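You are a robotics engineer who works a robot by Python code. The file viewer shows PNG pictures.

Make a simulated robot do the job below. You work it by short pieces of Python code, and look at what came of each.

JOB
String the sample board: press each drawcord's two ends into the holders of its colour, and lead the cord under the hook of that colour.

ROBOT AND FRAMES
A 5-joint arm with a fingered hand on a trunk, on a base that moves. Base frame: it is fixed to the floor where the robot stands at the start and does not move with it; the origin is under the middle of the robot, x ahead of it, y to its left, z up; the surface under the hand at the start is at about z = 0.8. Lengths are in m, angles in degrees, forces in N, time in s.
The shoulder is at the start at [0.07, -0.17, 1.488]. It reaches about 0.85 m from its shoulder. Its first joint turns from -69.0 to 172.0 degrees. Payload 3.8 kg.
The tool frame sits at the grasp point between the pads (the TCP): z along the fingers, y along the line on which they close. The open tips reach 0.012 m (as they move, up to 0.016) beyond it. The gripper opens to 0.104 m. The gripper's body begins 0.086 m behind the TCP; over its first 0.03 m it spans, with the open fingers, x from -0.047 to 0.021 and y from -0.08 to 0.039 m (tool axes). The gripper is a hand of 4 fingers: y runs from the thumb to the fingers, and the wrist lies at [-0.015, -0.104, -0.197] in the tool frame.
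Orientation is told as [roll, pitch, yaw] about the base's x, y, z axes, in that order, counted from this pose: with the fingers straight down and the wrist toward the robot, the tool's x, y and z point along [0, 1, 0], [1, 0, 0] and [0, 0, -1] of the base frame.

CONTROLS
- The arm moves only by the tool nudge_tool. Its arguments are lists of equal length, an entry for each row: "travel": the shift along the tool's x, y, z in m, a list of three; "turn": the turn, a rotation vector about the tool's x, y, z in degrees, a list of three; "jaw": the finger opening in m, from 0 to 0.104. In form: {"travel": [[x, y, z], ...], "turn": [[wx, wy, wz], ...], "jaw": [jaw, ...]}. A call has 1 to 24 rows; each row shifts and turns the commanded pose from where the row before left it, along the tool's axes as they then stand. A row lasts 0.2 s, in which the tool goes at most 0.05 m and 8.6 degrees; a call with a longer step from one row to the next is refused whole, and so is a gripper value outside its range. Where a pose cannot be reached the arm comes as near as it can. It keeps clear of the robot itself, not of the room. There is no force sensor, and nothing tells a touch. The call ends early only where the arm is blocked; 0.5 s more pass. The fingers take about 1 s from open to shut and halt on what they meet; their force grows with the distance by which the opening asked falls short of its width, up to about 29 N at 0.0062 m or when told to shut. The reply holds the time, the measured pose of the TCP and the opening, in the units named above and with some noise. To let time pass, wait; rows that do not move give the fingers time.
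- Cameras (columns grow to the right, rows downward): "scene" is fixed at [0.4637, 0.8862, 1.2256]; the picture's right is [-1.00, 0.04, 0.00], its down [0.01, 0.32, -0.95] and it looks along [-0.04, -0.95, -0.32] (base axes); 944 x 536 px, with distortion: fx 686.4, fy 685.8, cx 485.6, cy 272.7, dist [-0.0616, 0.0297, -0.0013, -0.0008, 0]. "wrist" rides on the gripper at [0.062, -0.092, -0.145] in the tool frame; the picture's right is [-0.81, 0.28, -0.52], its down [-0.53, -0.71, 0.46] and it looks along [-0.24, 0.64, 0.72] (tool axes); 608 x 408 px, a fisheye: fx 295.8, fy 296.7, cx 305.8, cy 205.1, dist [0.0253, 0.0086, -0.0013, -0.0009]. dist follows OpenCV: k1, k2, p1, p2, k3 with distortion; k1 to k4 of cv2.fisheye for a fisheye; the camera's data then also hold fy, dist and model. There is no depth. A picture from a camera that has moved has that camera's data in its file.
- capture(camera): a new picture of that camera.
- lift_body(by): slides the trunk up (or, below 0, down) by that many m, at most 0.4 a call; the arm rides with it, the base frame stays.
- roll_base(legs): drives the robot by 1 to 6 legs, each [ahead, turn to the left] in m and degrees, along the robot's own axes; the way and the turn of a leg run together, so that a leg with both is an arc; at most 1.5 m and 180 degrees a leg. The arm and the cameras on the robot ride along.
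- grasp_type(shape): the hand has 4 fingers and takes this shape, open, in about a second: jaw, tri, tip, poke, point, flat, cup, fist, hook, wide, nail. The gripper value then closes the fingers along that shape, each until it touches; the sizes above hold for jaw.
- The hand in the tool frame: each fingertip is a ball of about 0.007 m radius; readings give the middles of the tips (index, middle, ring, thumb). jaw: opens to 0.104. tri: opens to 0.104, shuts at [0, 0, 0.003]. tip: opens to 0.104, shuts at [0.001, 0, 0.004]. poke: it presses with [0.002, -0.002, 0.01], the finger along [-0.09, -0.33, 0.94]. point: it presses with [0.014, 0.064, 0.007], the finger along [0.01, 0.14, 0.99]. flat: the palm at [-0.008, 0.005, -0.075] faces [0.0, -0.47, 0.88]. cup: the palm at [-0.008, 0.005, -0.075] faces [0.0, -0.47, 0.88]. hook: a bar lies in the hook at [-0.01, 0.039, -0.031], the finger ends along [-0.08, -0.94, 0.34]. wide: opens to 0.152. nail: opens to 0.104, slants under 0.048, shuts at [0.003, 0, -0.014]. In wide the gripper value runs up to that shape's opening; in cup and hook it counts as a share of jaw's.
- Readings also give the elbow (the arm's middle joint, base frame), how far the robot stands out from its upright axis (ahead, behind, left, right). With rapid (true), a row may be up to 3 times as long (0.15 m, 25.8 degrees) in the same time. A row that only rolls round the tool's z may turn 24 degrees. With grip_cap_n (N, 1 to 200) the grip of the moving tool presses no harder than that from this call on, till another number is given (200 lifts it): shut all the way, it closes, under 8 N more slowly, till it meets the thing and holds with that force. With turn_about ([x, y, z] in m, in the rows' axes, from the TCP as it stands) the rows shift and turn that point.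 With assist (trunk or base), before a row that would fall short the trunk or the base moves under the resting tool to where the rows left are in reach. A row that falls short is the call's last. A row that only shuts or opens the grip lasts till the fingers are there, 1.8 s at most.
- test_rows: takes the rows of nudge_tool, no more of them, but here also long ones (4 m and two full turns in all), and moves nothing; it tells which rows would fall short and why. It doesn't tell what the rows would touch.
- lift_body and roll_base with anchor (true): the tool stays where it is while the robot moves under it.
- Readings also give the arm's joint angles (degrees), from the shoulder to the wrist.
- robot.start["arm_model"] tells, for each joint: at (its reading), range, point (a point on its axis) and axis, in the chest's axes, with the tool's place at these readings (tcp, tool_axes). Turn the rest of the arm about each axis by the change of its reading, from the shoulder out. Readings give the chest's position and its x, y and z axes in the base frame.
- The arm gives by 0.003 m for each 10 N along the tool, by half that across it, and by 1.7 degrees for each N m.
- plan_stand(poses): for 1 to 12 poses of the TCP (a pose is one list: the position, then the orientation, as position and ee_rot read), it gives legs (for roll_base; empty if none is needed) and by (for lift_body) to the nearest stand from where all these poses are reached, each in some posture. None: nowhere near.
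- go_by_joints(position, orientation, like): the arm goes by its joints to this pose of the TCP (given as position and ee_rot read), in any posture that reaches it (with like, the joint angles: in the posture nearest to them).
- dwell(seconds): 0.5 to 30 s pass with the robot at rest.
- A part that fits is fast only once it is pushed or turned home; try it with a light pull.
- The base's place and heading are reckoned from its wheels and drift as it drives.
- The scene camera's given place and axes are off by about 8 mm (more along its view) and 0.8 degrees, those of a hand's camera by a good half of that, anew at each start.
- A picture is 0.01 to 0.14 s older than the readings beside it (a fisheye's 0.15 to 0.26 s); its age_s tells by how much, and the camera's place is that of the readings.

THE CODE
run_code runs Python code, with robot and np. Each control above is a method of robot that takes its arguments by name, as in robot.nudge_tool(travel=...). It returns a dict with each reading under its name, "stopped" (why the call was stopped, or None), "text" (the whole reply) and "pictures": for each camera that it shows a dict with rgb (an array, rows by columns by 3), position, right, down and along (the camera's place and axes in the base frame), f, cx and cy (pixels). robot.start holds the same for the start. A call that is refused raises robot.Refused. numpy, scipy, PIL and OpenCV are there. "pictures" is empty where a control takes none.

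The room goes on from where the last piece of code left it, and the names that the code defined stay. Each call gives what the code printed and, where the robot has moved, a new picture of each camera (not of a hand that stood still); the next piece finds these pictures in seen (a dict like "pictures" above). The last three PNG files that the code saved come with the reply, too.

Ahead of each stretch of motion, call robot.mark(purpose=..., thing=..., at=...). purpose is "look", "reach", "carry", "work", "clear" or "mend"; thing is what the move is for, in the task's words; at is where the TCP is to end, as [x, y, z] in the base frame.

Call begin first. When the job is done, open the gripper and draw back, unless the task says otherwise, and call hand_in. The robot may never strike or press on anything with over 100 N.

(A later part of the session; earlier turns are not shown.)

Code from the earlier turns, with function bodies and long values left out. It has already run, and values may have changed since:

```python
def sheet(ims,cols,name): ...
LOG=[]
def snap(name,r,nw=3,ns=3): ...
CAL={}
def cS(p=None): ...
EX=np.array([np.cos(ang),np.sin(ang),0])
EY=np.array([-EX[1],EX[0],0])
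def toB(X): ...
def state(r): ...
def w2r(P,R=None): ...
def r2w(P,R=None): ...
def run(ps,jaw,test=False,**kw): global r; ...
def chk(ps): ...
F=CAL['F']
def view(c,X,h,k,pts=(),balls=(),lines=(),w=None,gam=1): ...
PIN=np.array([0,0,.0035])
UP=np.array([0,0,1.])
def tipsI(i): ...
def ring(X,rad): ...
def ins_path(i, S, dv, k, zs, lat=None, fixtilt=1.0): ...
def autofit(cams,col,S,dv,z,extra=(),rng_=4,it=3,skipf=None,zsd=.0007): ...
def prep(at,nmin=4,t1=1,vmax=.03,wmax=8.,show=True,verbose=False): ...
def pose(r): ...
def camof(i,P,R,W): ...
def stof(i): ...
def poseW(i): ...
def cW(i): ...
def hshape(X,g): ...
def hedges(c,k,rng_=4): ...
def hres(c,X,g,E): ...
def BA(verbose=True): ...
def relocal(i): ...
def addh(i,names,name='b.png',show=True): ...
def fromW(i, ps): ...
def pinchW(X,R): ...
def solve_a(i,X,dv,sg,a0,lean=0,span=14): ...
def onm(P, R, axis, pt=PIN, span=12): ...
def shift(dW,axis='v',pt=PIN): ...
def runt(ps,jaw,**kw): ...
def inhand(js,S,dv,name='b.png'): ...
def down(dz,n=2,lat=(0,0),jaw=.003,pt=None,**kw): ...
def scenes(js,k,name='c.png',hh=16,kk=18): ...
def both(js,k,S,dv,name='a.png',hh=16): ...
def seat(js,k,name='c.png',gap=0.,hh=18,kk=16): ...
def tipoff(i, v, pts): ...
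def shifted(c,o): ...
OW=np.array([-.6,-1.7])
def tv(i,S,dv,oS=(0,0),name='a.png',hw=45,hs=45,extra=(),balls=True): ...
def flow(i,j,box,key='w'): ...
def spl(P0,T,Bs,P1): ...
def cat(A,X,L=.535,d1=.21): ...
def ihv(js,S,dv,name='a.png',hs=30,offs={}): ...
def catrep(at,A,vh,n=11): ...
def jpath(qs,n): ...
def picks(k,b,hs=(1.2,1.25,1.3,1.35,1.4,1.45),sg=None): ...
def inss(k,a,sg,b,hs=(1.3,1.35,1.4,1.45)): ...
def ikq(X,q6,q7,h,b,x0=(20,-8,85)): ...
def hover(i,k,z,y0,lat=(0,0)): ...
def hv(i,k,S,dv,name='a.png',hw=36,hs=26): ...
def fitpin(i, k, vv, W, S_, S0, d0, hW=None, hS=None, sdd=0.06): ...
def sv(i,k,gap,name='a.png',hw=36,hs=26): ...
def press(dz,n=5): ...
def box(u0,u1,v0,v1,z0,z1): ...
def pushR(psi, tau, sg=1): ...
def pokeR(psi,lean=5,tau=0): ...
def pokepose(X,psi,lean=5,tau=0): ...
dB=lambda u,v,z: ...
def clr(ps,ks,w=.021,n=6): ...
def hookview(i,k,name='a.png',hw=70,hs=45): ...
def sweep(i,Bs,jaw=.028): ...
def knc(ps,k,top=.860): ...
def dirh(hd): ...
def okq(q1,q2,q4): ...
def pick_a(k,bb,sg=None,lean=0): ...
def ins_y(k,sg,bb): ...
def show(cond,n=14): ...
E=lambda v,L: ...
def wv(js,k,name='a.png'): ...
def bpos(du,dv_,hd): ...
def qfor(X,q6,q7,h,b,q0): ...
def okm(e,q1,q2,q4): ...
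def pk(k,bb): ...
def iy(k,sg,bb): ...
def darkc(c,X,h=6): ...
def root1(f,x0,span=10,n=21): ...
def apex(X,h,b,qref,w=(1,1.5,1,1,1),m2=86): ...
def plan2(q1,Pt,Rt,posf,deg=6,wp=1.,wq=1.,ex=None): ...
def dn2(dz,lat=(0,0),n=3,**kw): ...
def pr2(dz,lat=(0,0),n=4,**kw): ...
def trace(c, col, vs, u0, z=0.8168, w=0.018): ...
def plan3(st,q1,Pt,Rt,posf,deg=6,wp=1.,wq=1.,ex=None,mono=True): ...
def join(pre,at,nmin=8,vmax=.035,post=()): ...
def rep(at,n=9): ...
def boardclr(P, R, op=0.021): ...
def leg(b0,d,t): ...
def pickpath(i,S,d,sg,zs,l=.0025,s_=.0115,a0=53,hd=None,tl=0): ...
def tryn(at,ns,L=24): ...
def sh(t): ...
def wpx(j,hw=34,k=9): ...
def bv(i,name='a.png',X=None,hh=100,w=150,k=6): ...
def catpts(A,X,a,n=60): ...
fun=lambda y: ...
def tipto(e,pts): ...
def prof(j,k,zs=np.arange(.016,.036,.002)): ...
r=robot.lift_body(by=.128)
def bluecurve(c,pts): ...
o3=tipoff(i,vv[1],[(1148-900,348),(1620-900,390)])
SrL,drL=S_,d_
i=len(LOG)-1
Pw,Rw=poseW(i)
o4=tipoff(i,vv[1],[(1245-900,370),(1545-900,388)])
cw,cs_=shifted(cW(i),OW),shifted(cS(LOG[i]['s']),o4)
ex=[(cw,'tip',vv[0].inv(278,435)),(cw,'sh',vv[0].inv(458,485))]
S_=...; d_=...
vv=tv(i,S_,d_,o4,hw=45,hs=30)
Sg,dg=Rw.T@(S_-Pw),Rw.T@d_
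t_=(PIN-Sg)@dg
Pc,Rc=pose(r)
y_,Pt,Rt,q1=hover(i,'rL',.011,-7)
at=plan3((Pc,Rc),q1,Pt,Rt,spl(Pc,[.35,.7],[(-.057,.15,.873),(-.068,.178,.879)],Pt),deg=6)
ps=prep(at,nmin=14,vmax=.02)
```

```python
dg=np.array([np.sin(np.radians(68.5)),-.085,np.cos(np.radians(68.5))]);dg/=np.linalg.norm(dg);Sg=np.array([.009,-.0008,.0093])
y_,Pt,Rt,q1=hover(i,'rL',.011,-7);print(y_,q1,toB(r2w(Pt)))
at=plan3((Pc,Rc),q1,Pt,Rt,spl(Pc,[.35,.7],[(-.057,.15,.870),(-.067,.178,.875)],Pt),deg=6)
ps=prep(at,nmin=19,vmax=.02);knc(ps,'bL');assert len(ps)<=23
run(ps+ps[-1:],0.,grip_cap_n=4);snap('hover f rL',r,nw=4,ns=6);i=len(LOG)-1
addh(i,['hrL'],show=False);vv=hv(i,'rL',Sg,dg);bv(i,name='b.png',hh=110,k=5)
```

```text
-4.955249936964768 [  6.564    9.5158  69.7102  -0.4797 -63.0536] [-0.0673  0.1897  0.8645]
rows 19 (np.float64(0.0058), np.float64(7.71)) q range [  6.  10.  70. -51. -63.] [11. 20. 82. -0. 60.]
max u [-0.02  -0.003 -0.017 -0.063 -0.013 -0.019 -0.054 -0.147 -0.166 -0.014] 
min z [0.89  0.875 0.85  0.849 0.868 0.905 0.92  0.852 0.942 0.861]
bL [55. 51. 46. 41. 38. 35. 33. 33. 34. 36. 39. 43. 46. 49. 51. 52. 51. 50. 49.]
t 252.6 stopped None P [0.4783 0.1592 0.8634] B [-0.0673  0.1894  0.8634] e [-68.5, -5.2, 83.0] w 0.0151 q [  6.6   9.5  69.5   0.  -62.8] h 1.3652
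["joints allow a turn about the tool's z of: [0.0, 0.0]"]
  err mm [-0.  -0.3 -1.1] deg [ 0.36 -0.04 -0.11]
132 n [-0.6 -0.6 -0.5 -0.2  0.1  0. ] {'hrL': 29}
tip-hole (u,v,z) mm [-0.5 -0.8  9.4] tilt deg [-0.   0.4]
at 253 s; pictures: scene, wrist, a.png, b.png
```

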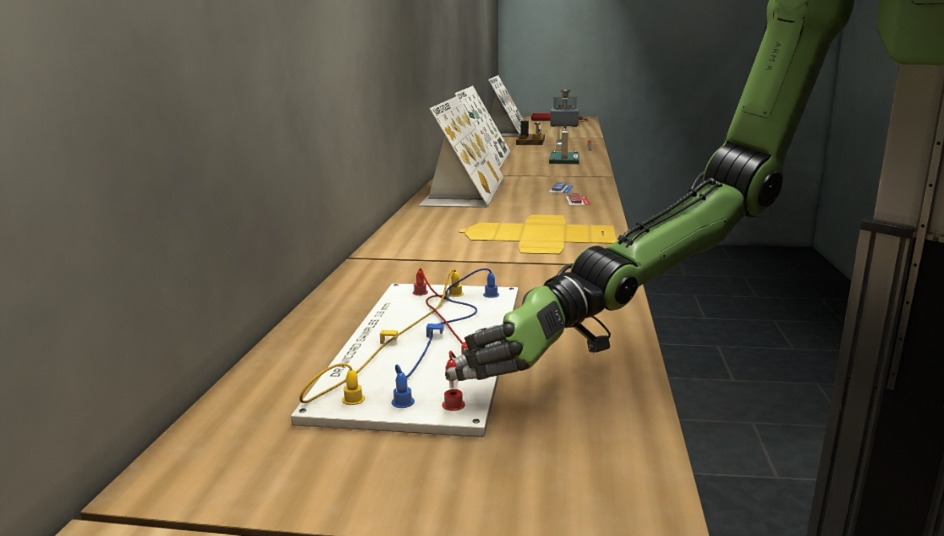

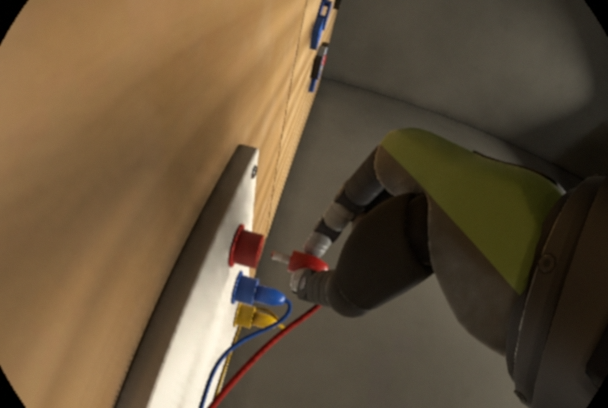

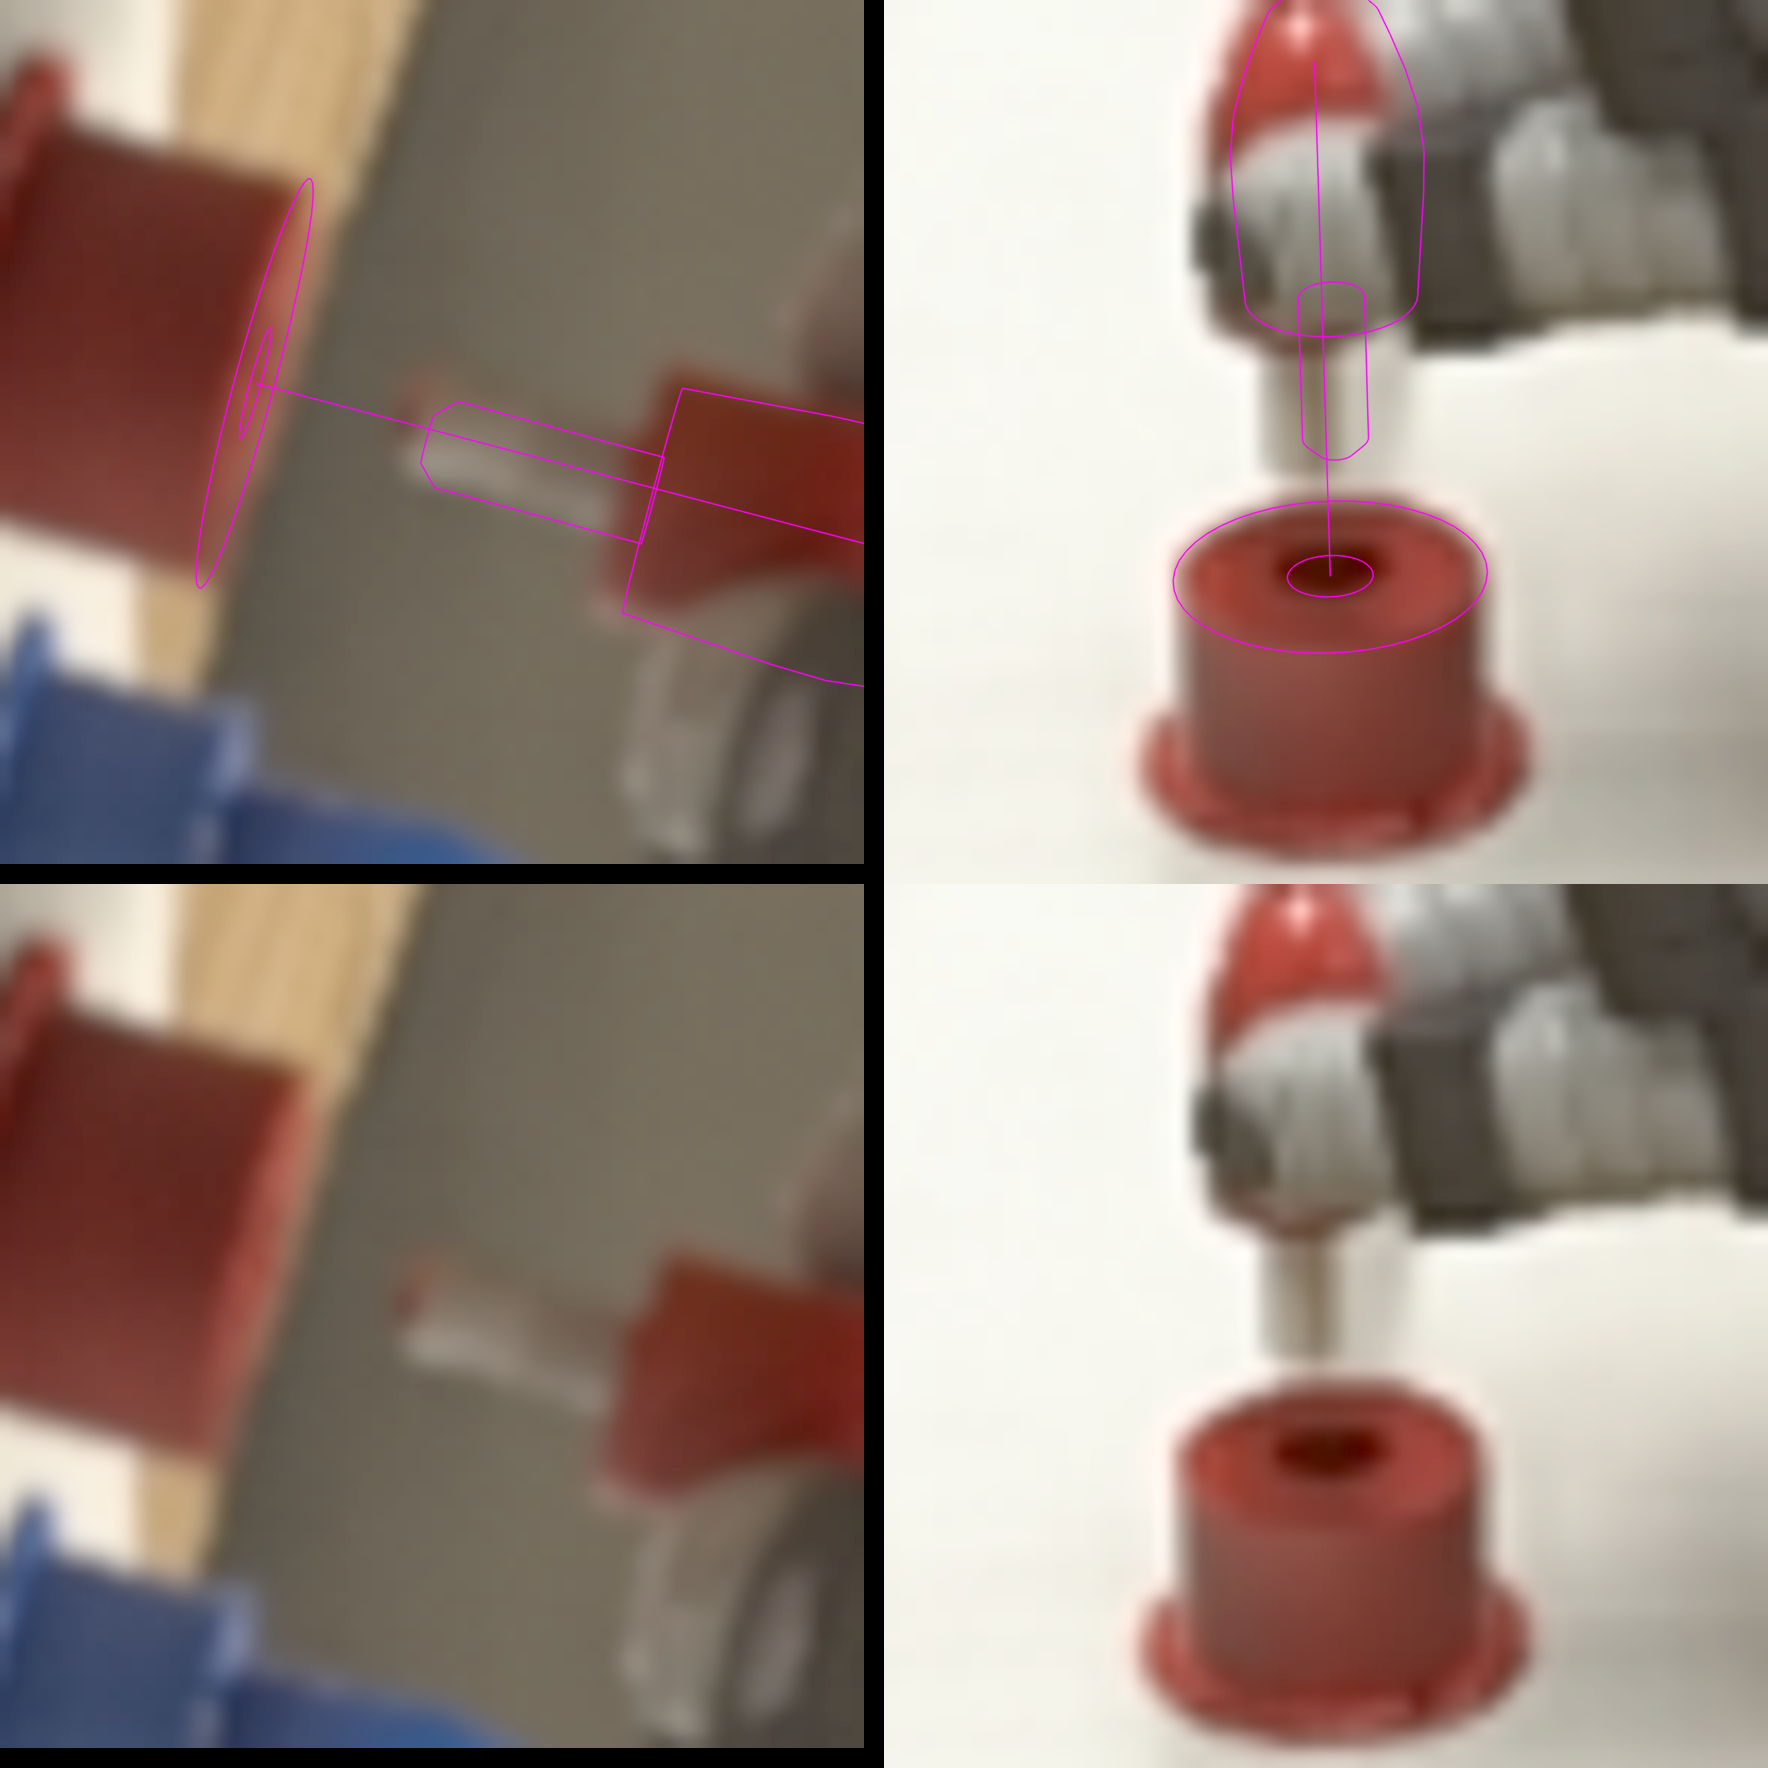

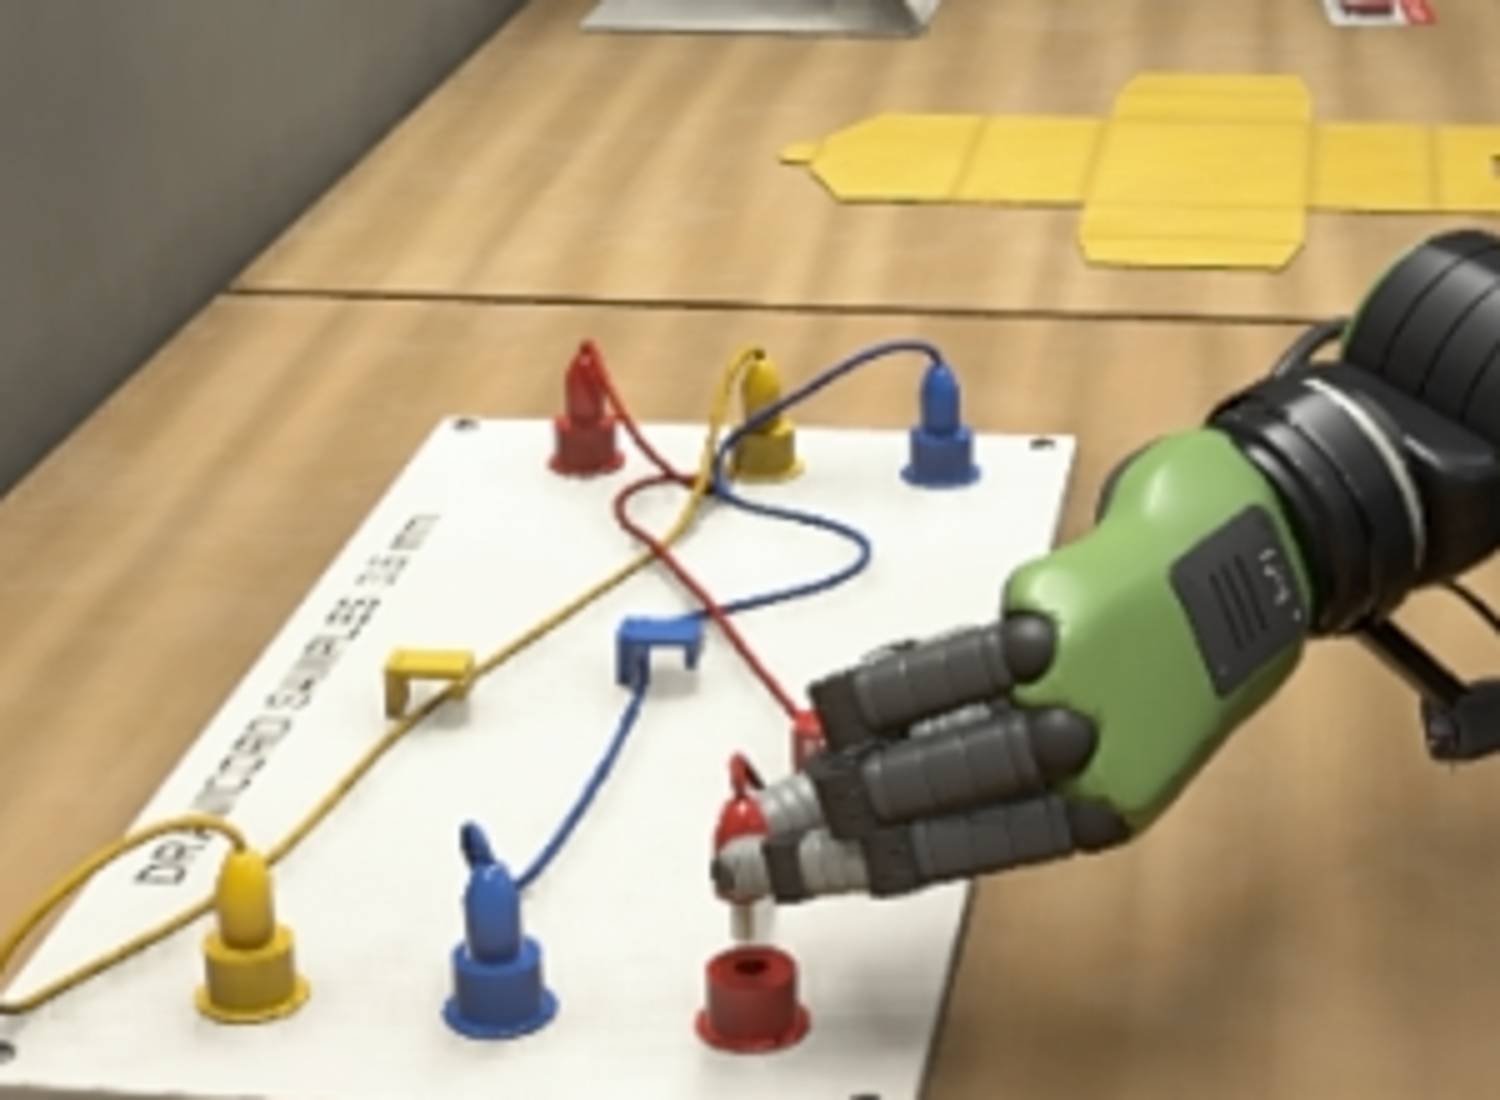

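```python
W_={'pin':[(430,426),(520,449),(600,473)],'tip':[(403,419)],'sh':[(632,488)],'edge':[(700,368),(780,388),(850,402)]}
S__={'pin':[(1300-884,370),(1301-884,410),(1302-884,450)],'tip':[(1303-884,474)],'edge':[(1207-884,150),(1222-884,75),(1243-884,15),(1386-884,90),(1360-884,20),(1290-884,352)]}
Sg,dg=fitpin(i,'rL',vv,W_,S__,Sg,dg,hS=(1331-884,572))
vv=hv(i,'rL',Sg,dg);print(r['fingertips'])
Pw,Rw=poseW(i);cam=Pw+Rw@[.062,-.092,-.145];print(toB(cam))
sheet([view(cS(LOG[i]['s']),cam,30,12,gam=.7,pts=[cam,cam-UP*.01,cam-UP*.02])],1,'b.png')
```

```text
cost 4.0 S [0.0095 0.0009 0.0116] d [ 0.9199 -0.0689  0.3861] pinch s 11.8 axis off [-1.4  1.7  3.5]
tip-hole (u,v,z) mm [1.6 1.3 8.3] tilt deg [1.2 1.3]
tip-hole (u,v,z) mm [1.6 1.3 8.3] tilt deg [1.2 1.3]
[[0.0013, 0.0115, 0.0028], [-0.0078, -0.0034, -0.0541], [-0.0247, -0.0062, -0.061], [0.0006, -0.0134, 0.0017]]
[-0.2214  0.091   0.85  ]
at 253 s; pictures: a.png, b.png
```

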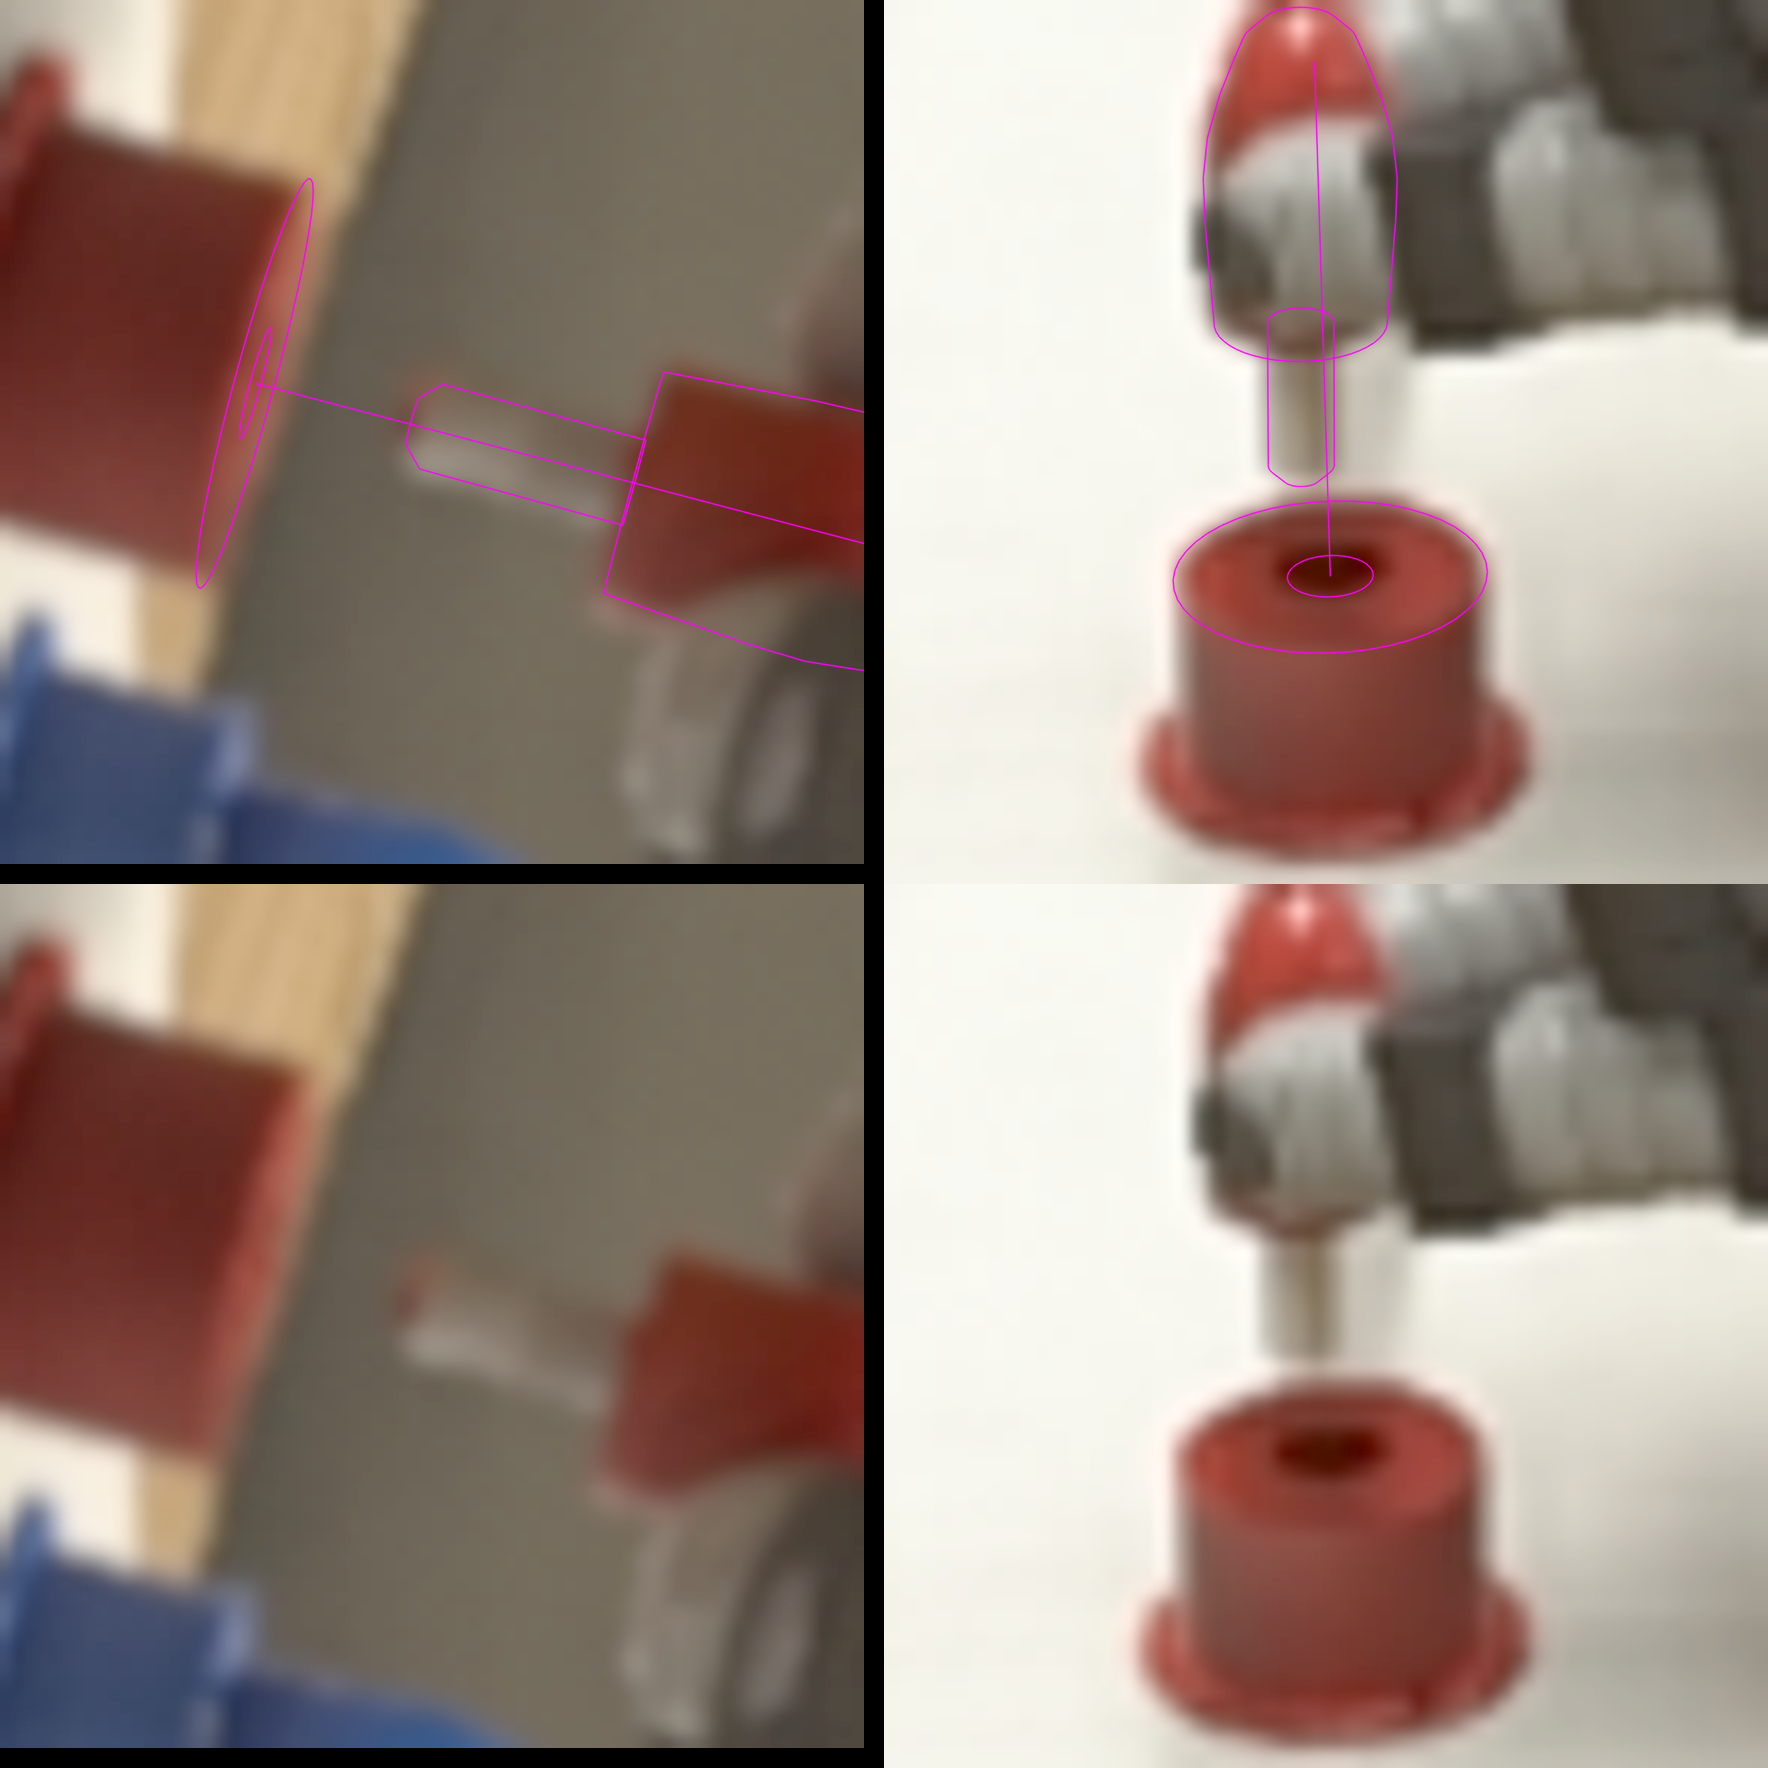

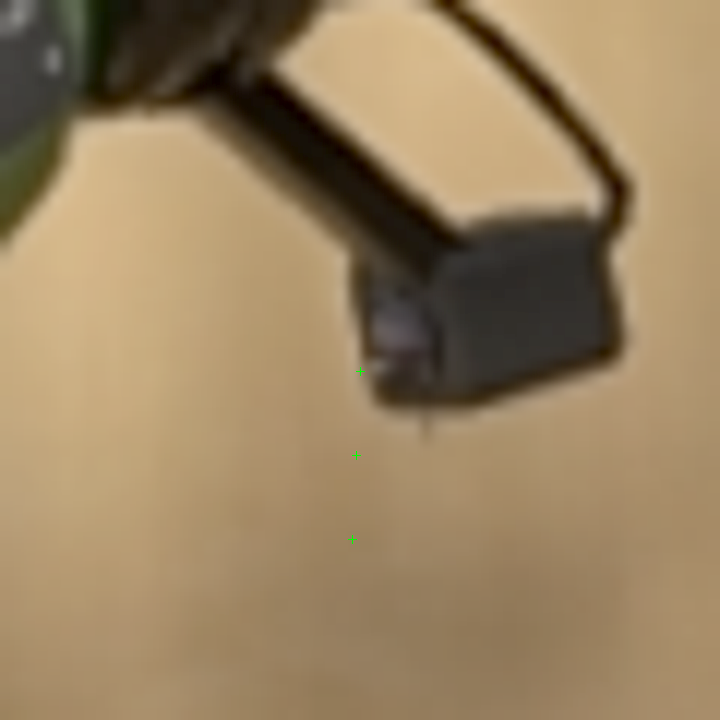

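```python
ps=ins_path(i,Sg,dg,'rL',[.006,.0035,.001,-.001,-.0022,-.0022],lat=[.5,.8,.85,.85,.85,.85]);chk(ps)
robot.mark(purpose='work',thing="red drawcord's left end into its holder",at=[float(x) for x in w2r(F['hrL']+UP*.012)])
runt(ps,0.,grip_cap_n=5);snap('mouth f rL',r,nw=4,ns=6);i=len(LOG)-1
CAL['n'][i]=CAL['n'][i-1].copy();vv=hv(i,'rL',Sg,dg);print(r['fingertips'])
```

```text
max u [-0.154 -0.1   -0.066 -0.064 -0.084 -0.119 -0.133 -0.222 -0.24  -0.076] 
min z [0.88  0.864 0.854 0.849 0.874 0.919 0.931 0.845 0.935 0.896]
t 254.0 stopped None P [0.4768 0.1587 0.8539] B [-0.0686  0.1887  0.8539] e [-67.7, -4.1, 82.9] w 0.0151 q [  7.    9.2  68.   -0.4 -63.3] h 1.3652
["joints allow a turn about the tool's z of: [0.0, 0.0]"]
  err mm [-0.5 -0.1  0.9] deg [-0.04 -0.16  0.15]
tip-hole (u,v,z) mm [-0.1  0.  -1.3] tilt deg [0.3 0.2]
[[0.0013, 0.0115, 0.0028], [-0.0078, -0.0034, -0.0541], [-0.0247, -0.0062, -0.061], [0.0006, -0.0134, 0.0017]]
at 254 s; pictures: scene, wrist, a.png
```

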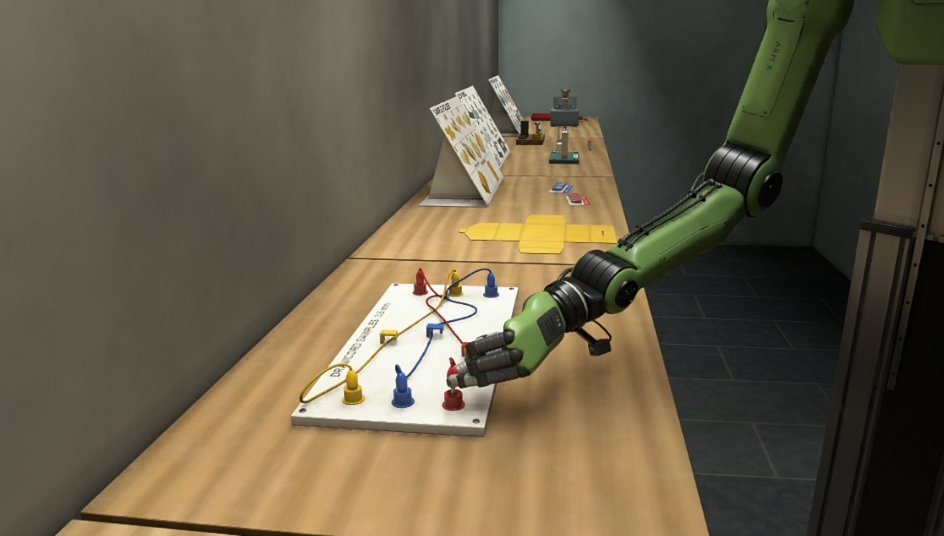

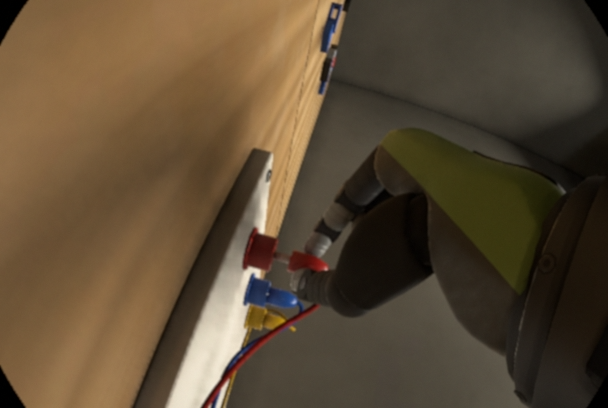

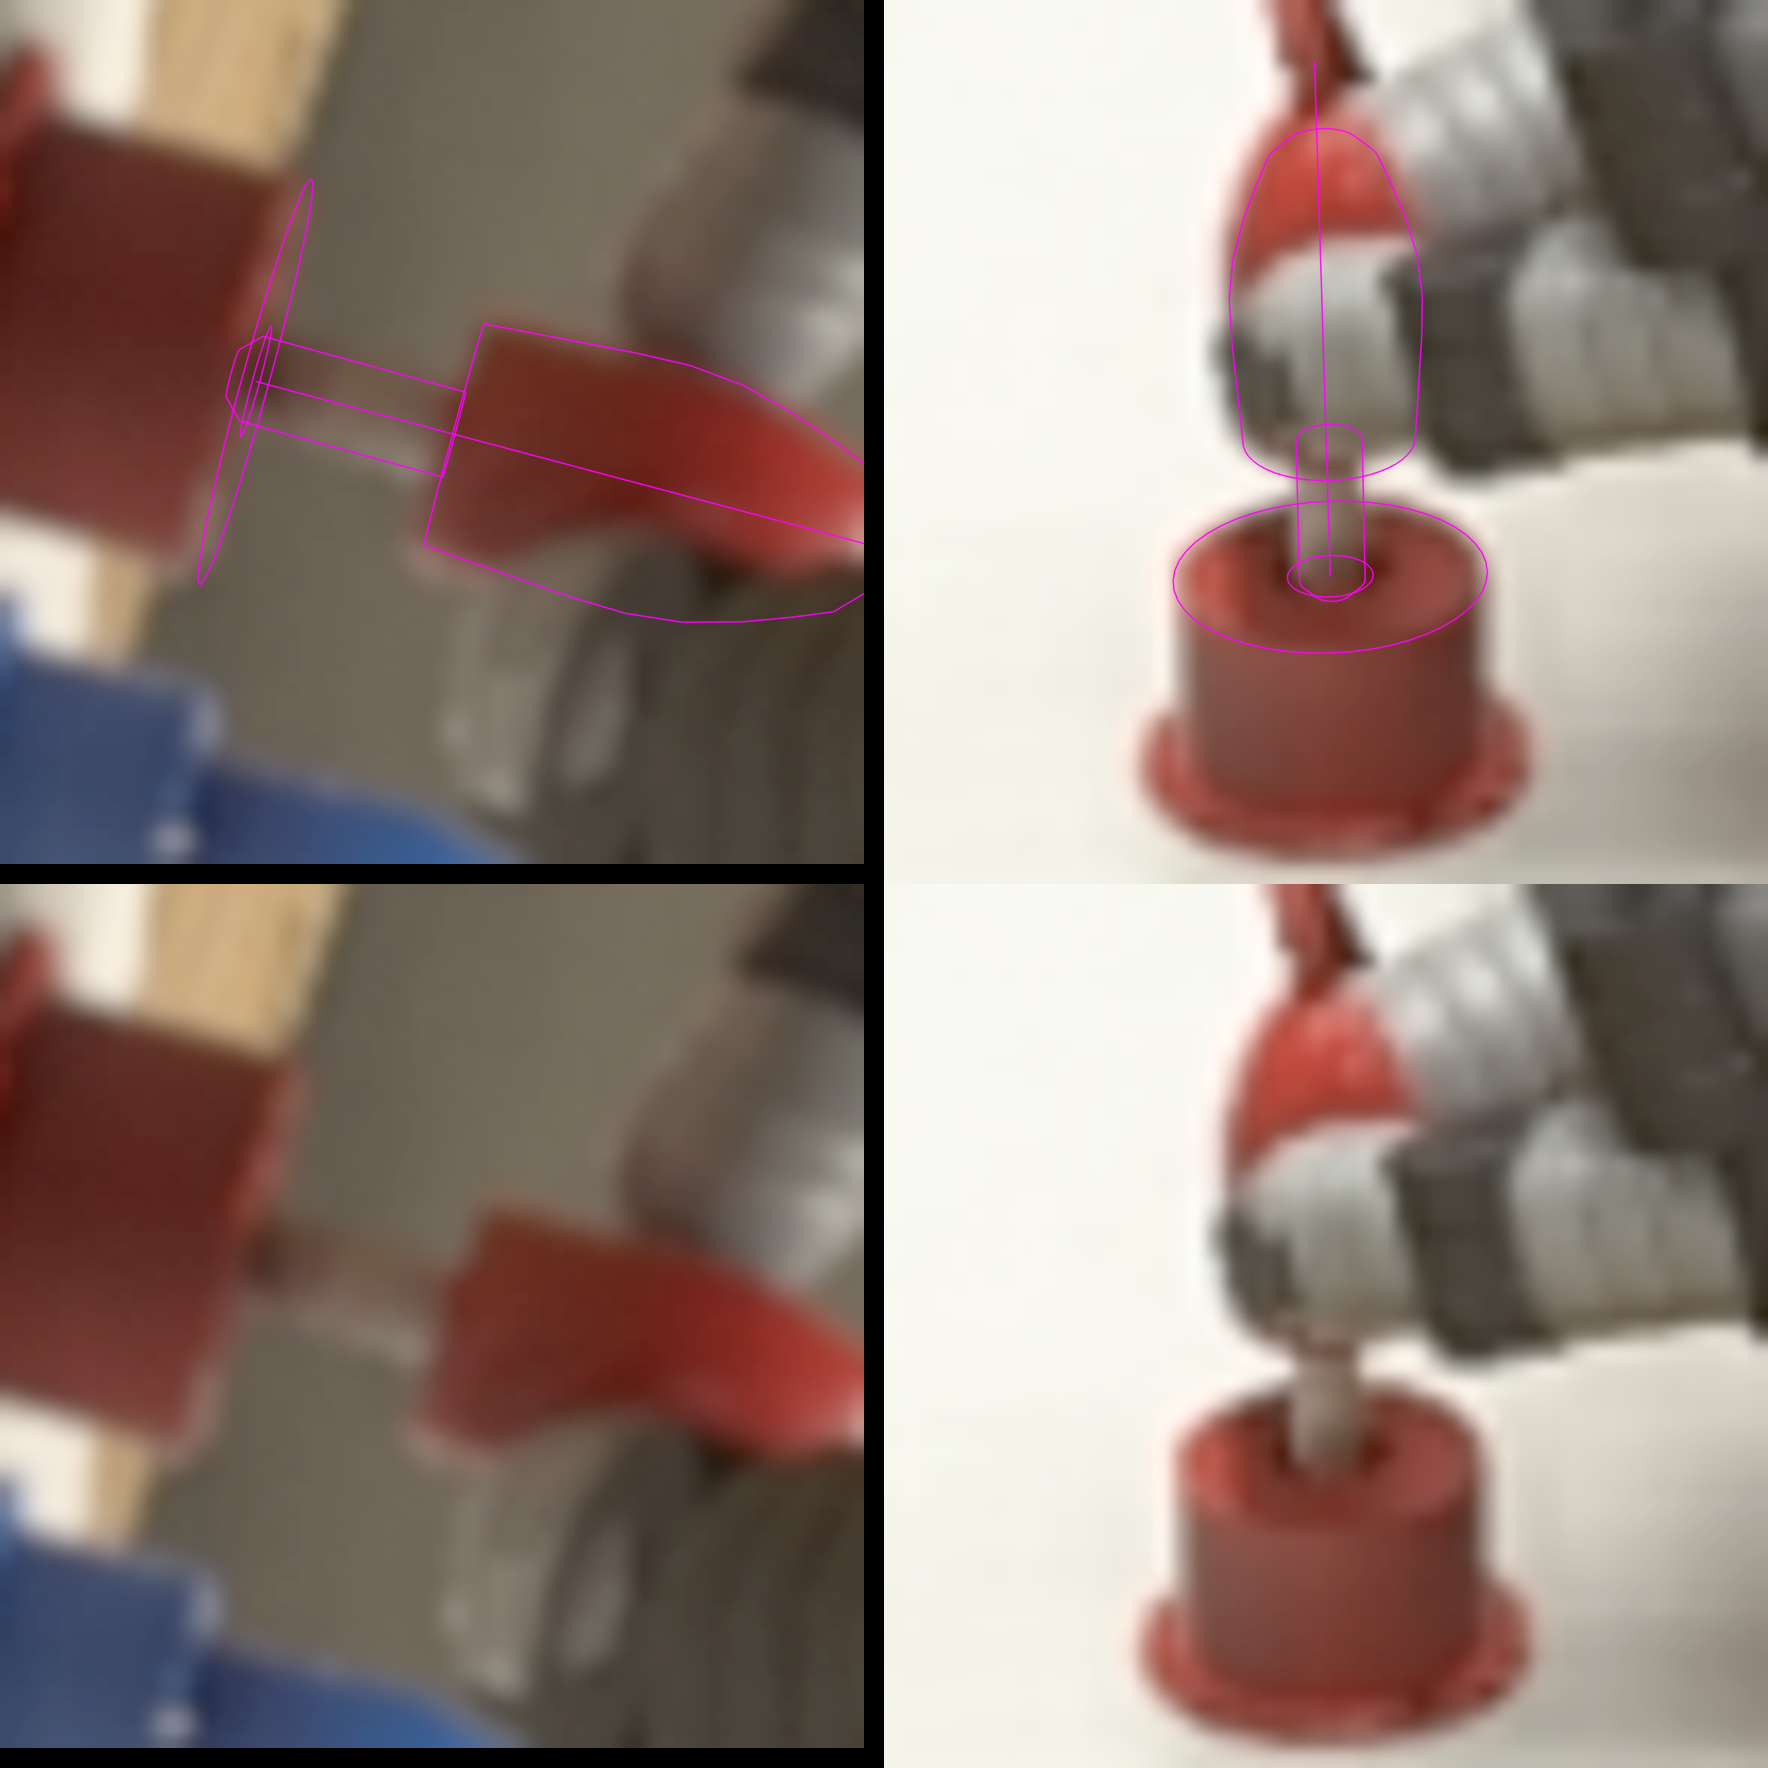

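```python
dn2(.0055,lat=(.0002,-.0003),grip_cap_n=9);snap('dip f rL',r,nw=4,ns=6);i=len(LOG)-1
CAL['n'][i]=CAL['n'][i-1].copy();vv=hv(i,'rL',Sg,dg);print(r['fingertips'])
```

```text
turns [-0. -0. -0. -0.]
t 255.3 stopped None P [0.4771 0.1585 0.8502] B [-0.0683  0.1885  0.8502] e [-67.7, -4.1, 82.8] w 0.0144 q [  7.4   9.1  66.4   0.8 -63.4] h 1.3652
["joints allow a turn about the tool's z of: [0.0, 0.0]"]
  err mm [0.2 0.1 1.8] deg [-0.02 -0.06 -0.03]
tip-hole (u,v,z) mm [ 0.3 -0.2 -5. ] tilt deg [0.4 0.2]
[[0.0004, 0.0111, 0.0026], [-0.0082, -0.0028, -0.0579], [-0.0251, -0.0042, -0.0641], [0.0017, -0.0119, 0.0021]]
at 255 s; pictures: scene, wrist, a.png
```

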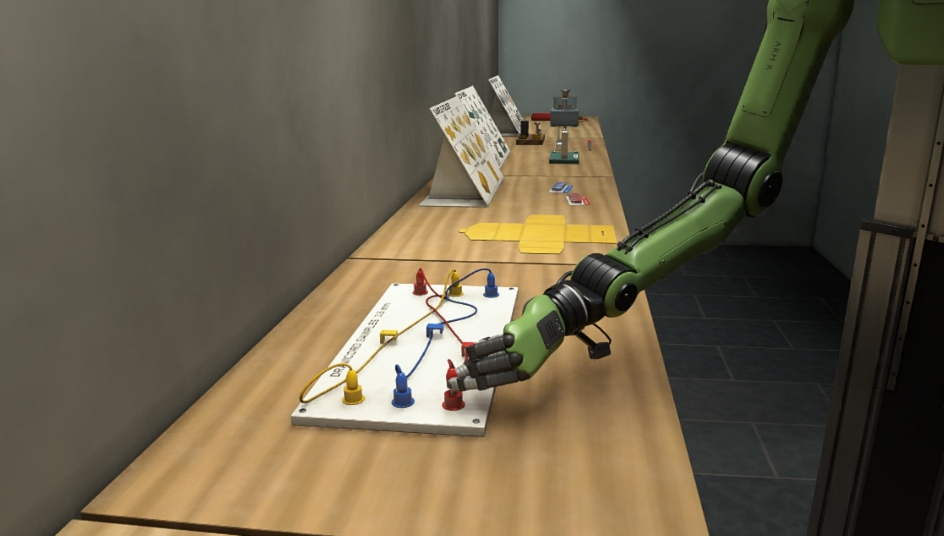

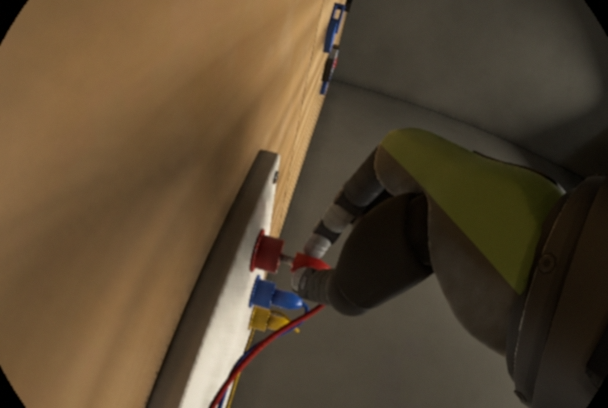

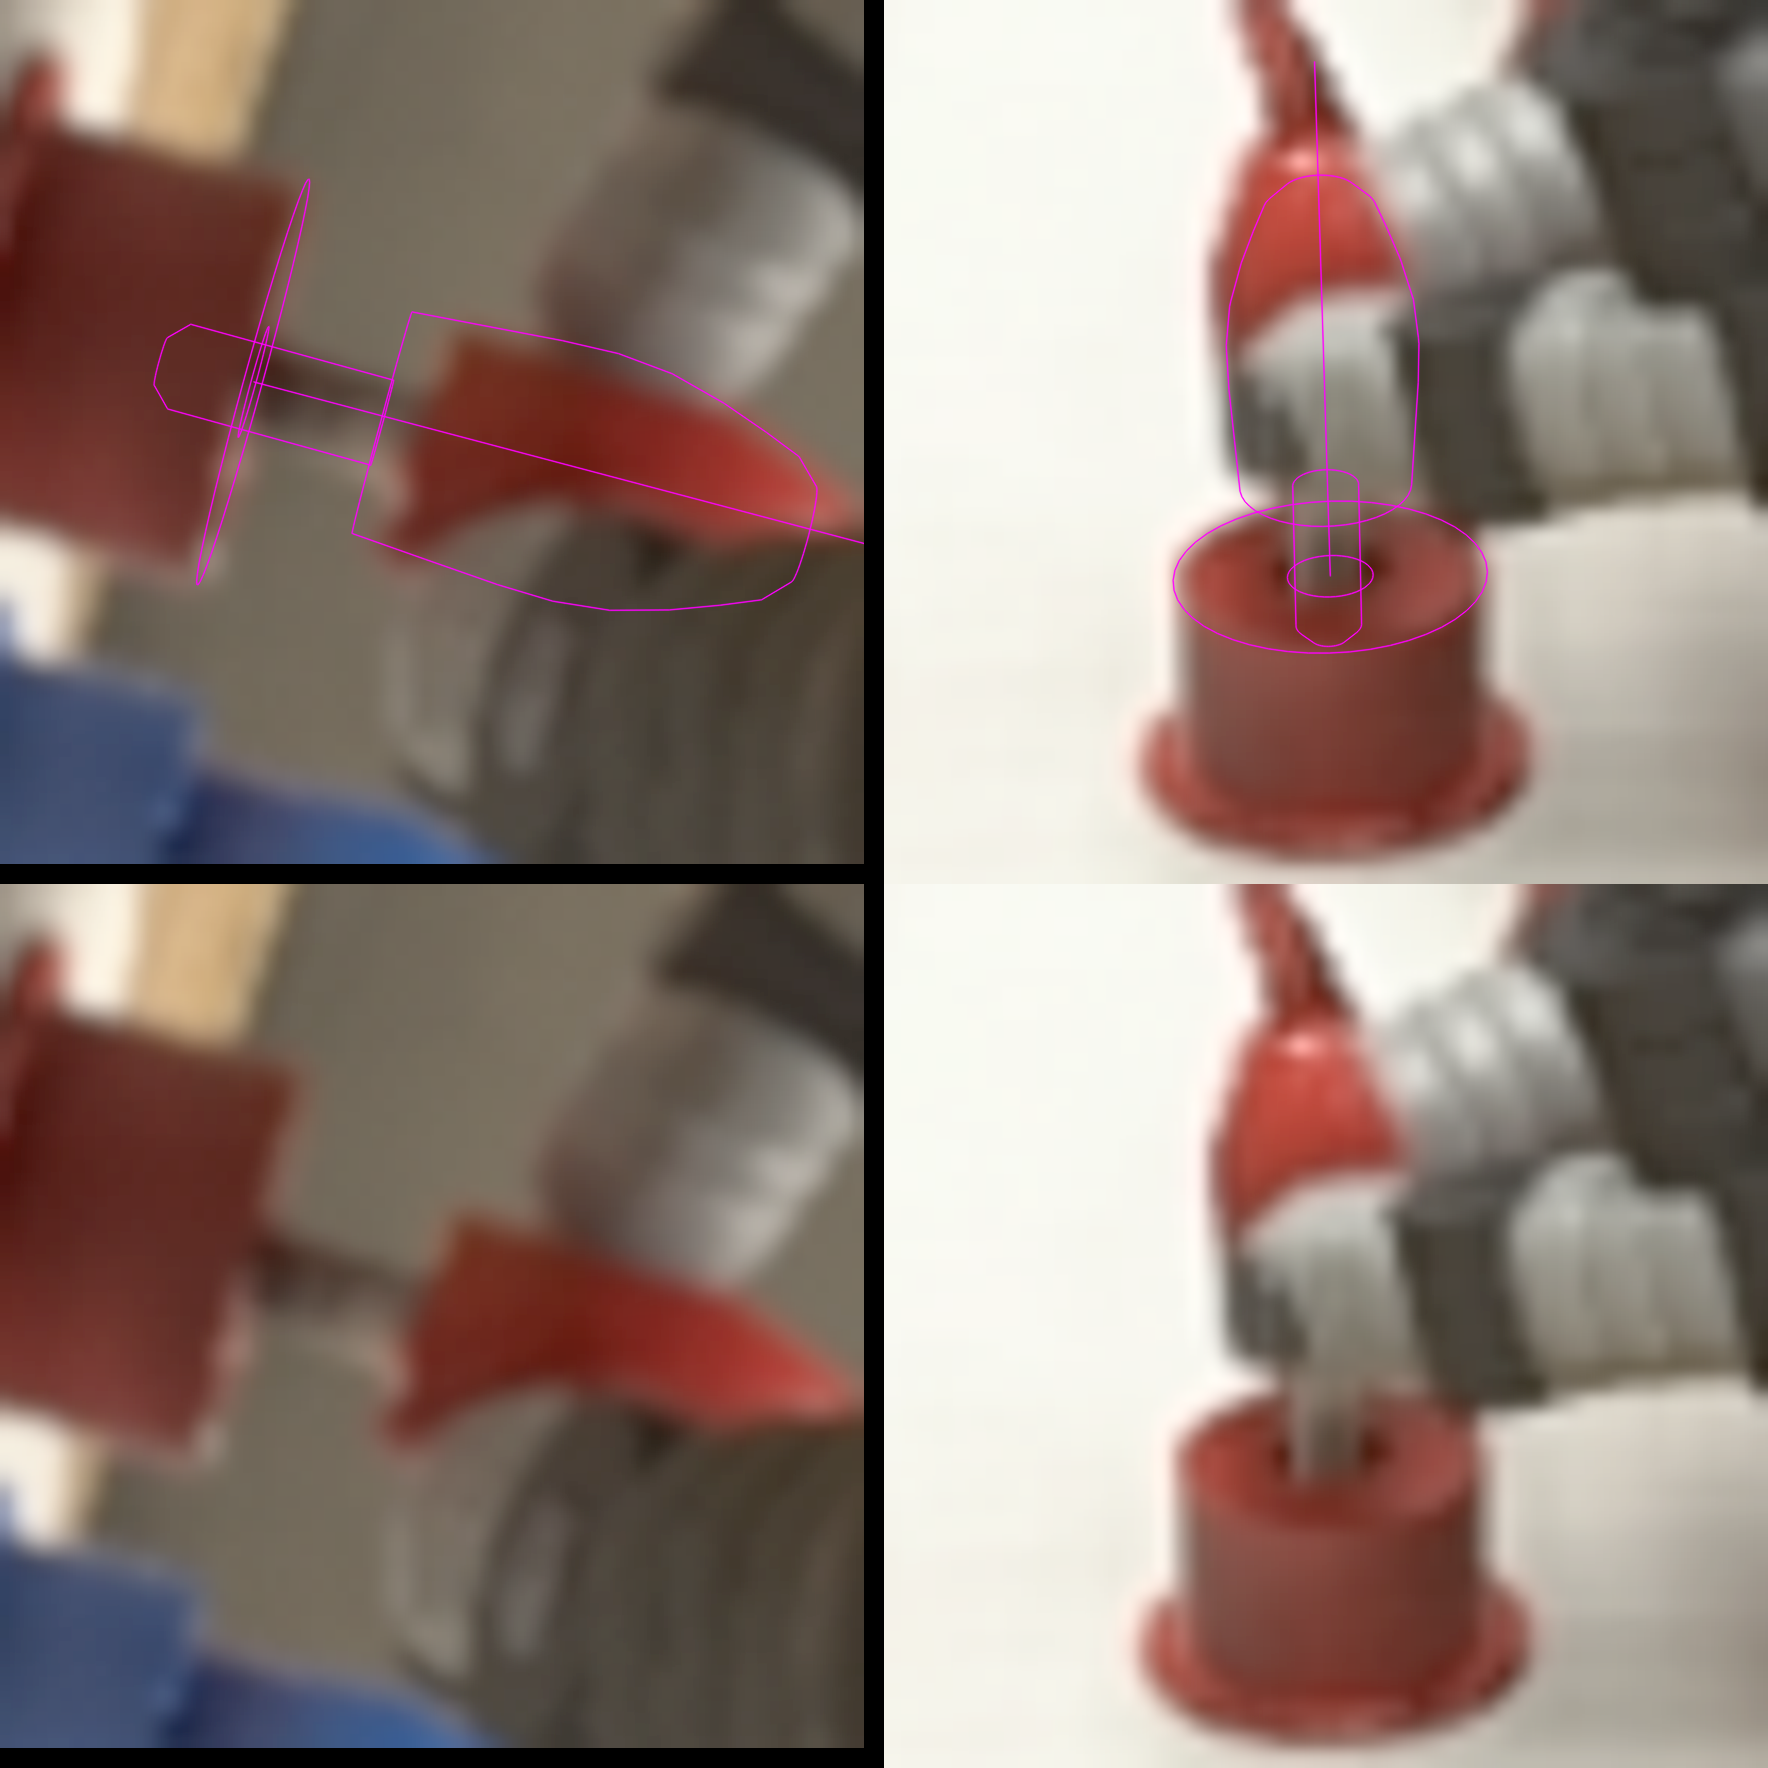

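```python
o=[];o2=[]
for j,k in ((68,'bL'),(69,'bL'),(70,'bL'),(71,'bL'),(72,'bL'),(73,'bL'),(i-1,'rL'),(i,'rL')):
    X=F['h'+k];c=cS(LOG[j]['s']);o.append(view(c,X+UP*.014,22,10,gam=.7,lines=[ring(X,.0108),[X,X+UP*.04]]));c=cW(j);o2.append(view(c,X+UP*.014,36,6,gam=.6))
    P,R=poseW(j);e=P+R@PIN-X;print(j,LOG[j]['name'],np.round([e@EX*1e3,e@EY*1e3,e[2]*1e3],1),LOG[j]['r']['fingertips'][0],LOG[j]['r']['fingertips'][3],LOG[j]['r']['gripper_width'])
sheet(o,4,'a.png');sheet(o2,4,'b.png')
```

```text
68 mouth bL [-4.   2.9 22.3] [0.002, 0.0086, 0.0032] [0.0016, -0.0151, 0.0033] 0.0073
69 dip bL [-5.2  2.2 17.7] [0.0007, 0.0085, 0.0038] [-0.0005, -0.0128, 0.003] 0.0061
70 dip bL2 [-5.2  2.2 17.7] [0.0007, 0.0085, 0.0038] [-0.0005, -0.0128, 0.003] 0.0061
71 dip bL3 [-5.9  2.1 14.8] [0.0015, 0.0089, 0.0052] [-0.0005, -0.0116, 0.0021] 0.0038
72 press bL [-5.4  0.7 10. ] [0.0015, 0.0089, 0.0052] [-0.0005, -0.0116, 0.0021] 0.004
73 press bL2 [-5.9  0.5  8.3] [0.0015, 0.0089, 0.0052] [-0.0019, -0.0123, 0.0019] 0.0038
133 mouth f rL [-4.  -1.9 22.5] [0.0013, 0.0115, 0.0028] [0.0006, -0.0134, 0.0017] 0.0151
134 dip f rL [-3.6 -2.1 18.8] [0.0004, 0.0111, 0.0026] [0.0017, -0.0119, 0.0021] 0.0144
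at 255 s; pictures: a.png, b.png
```

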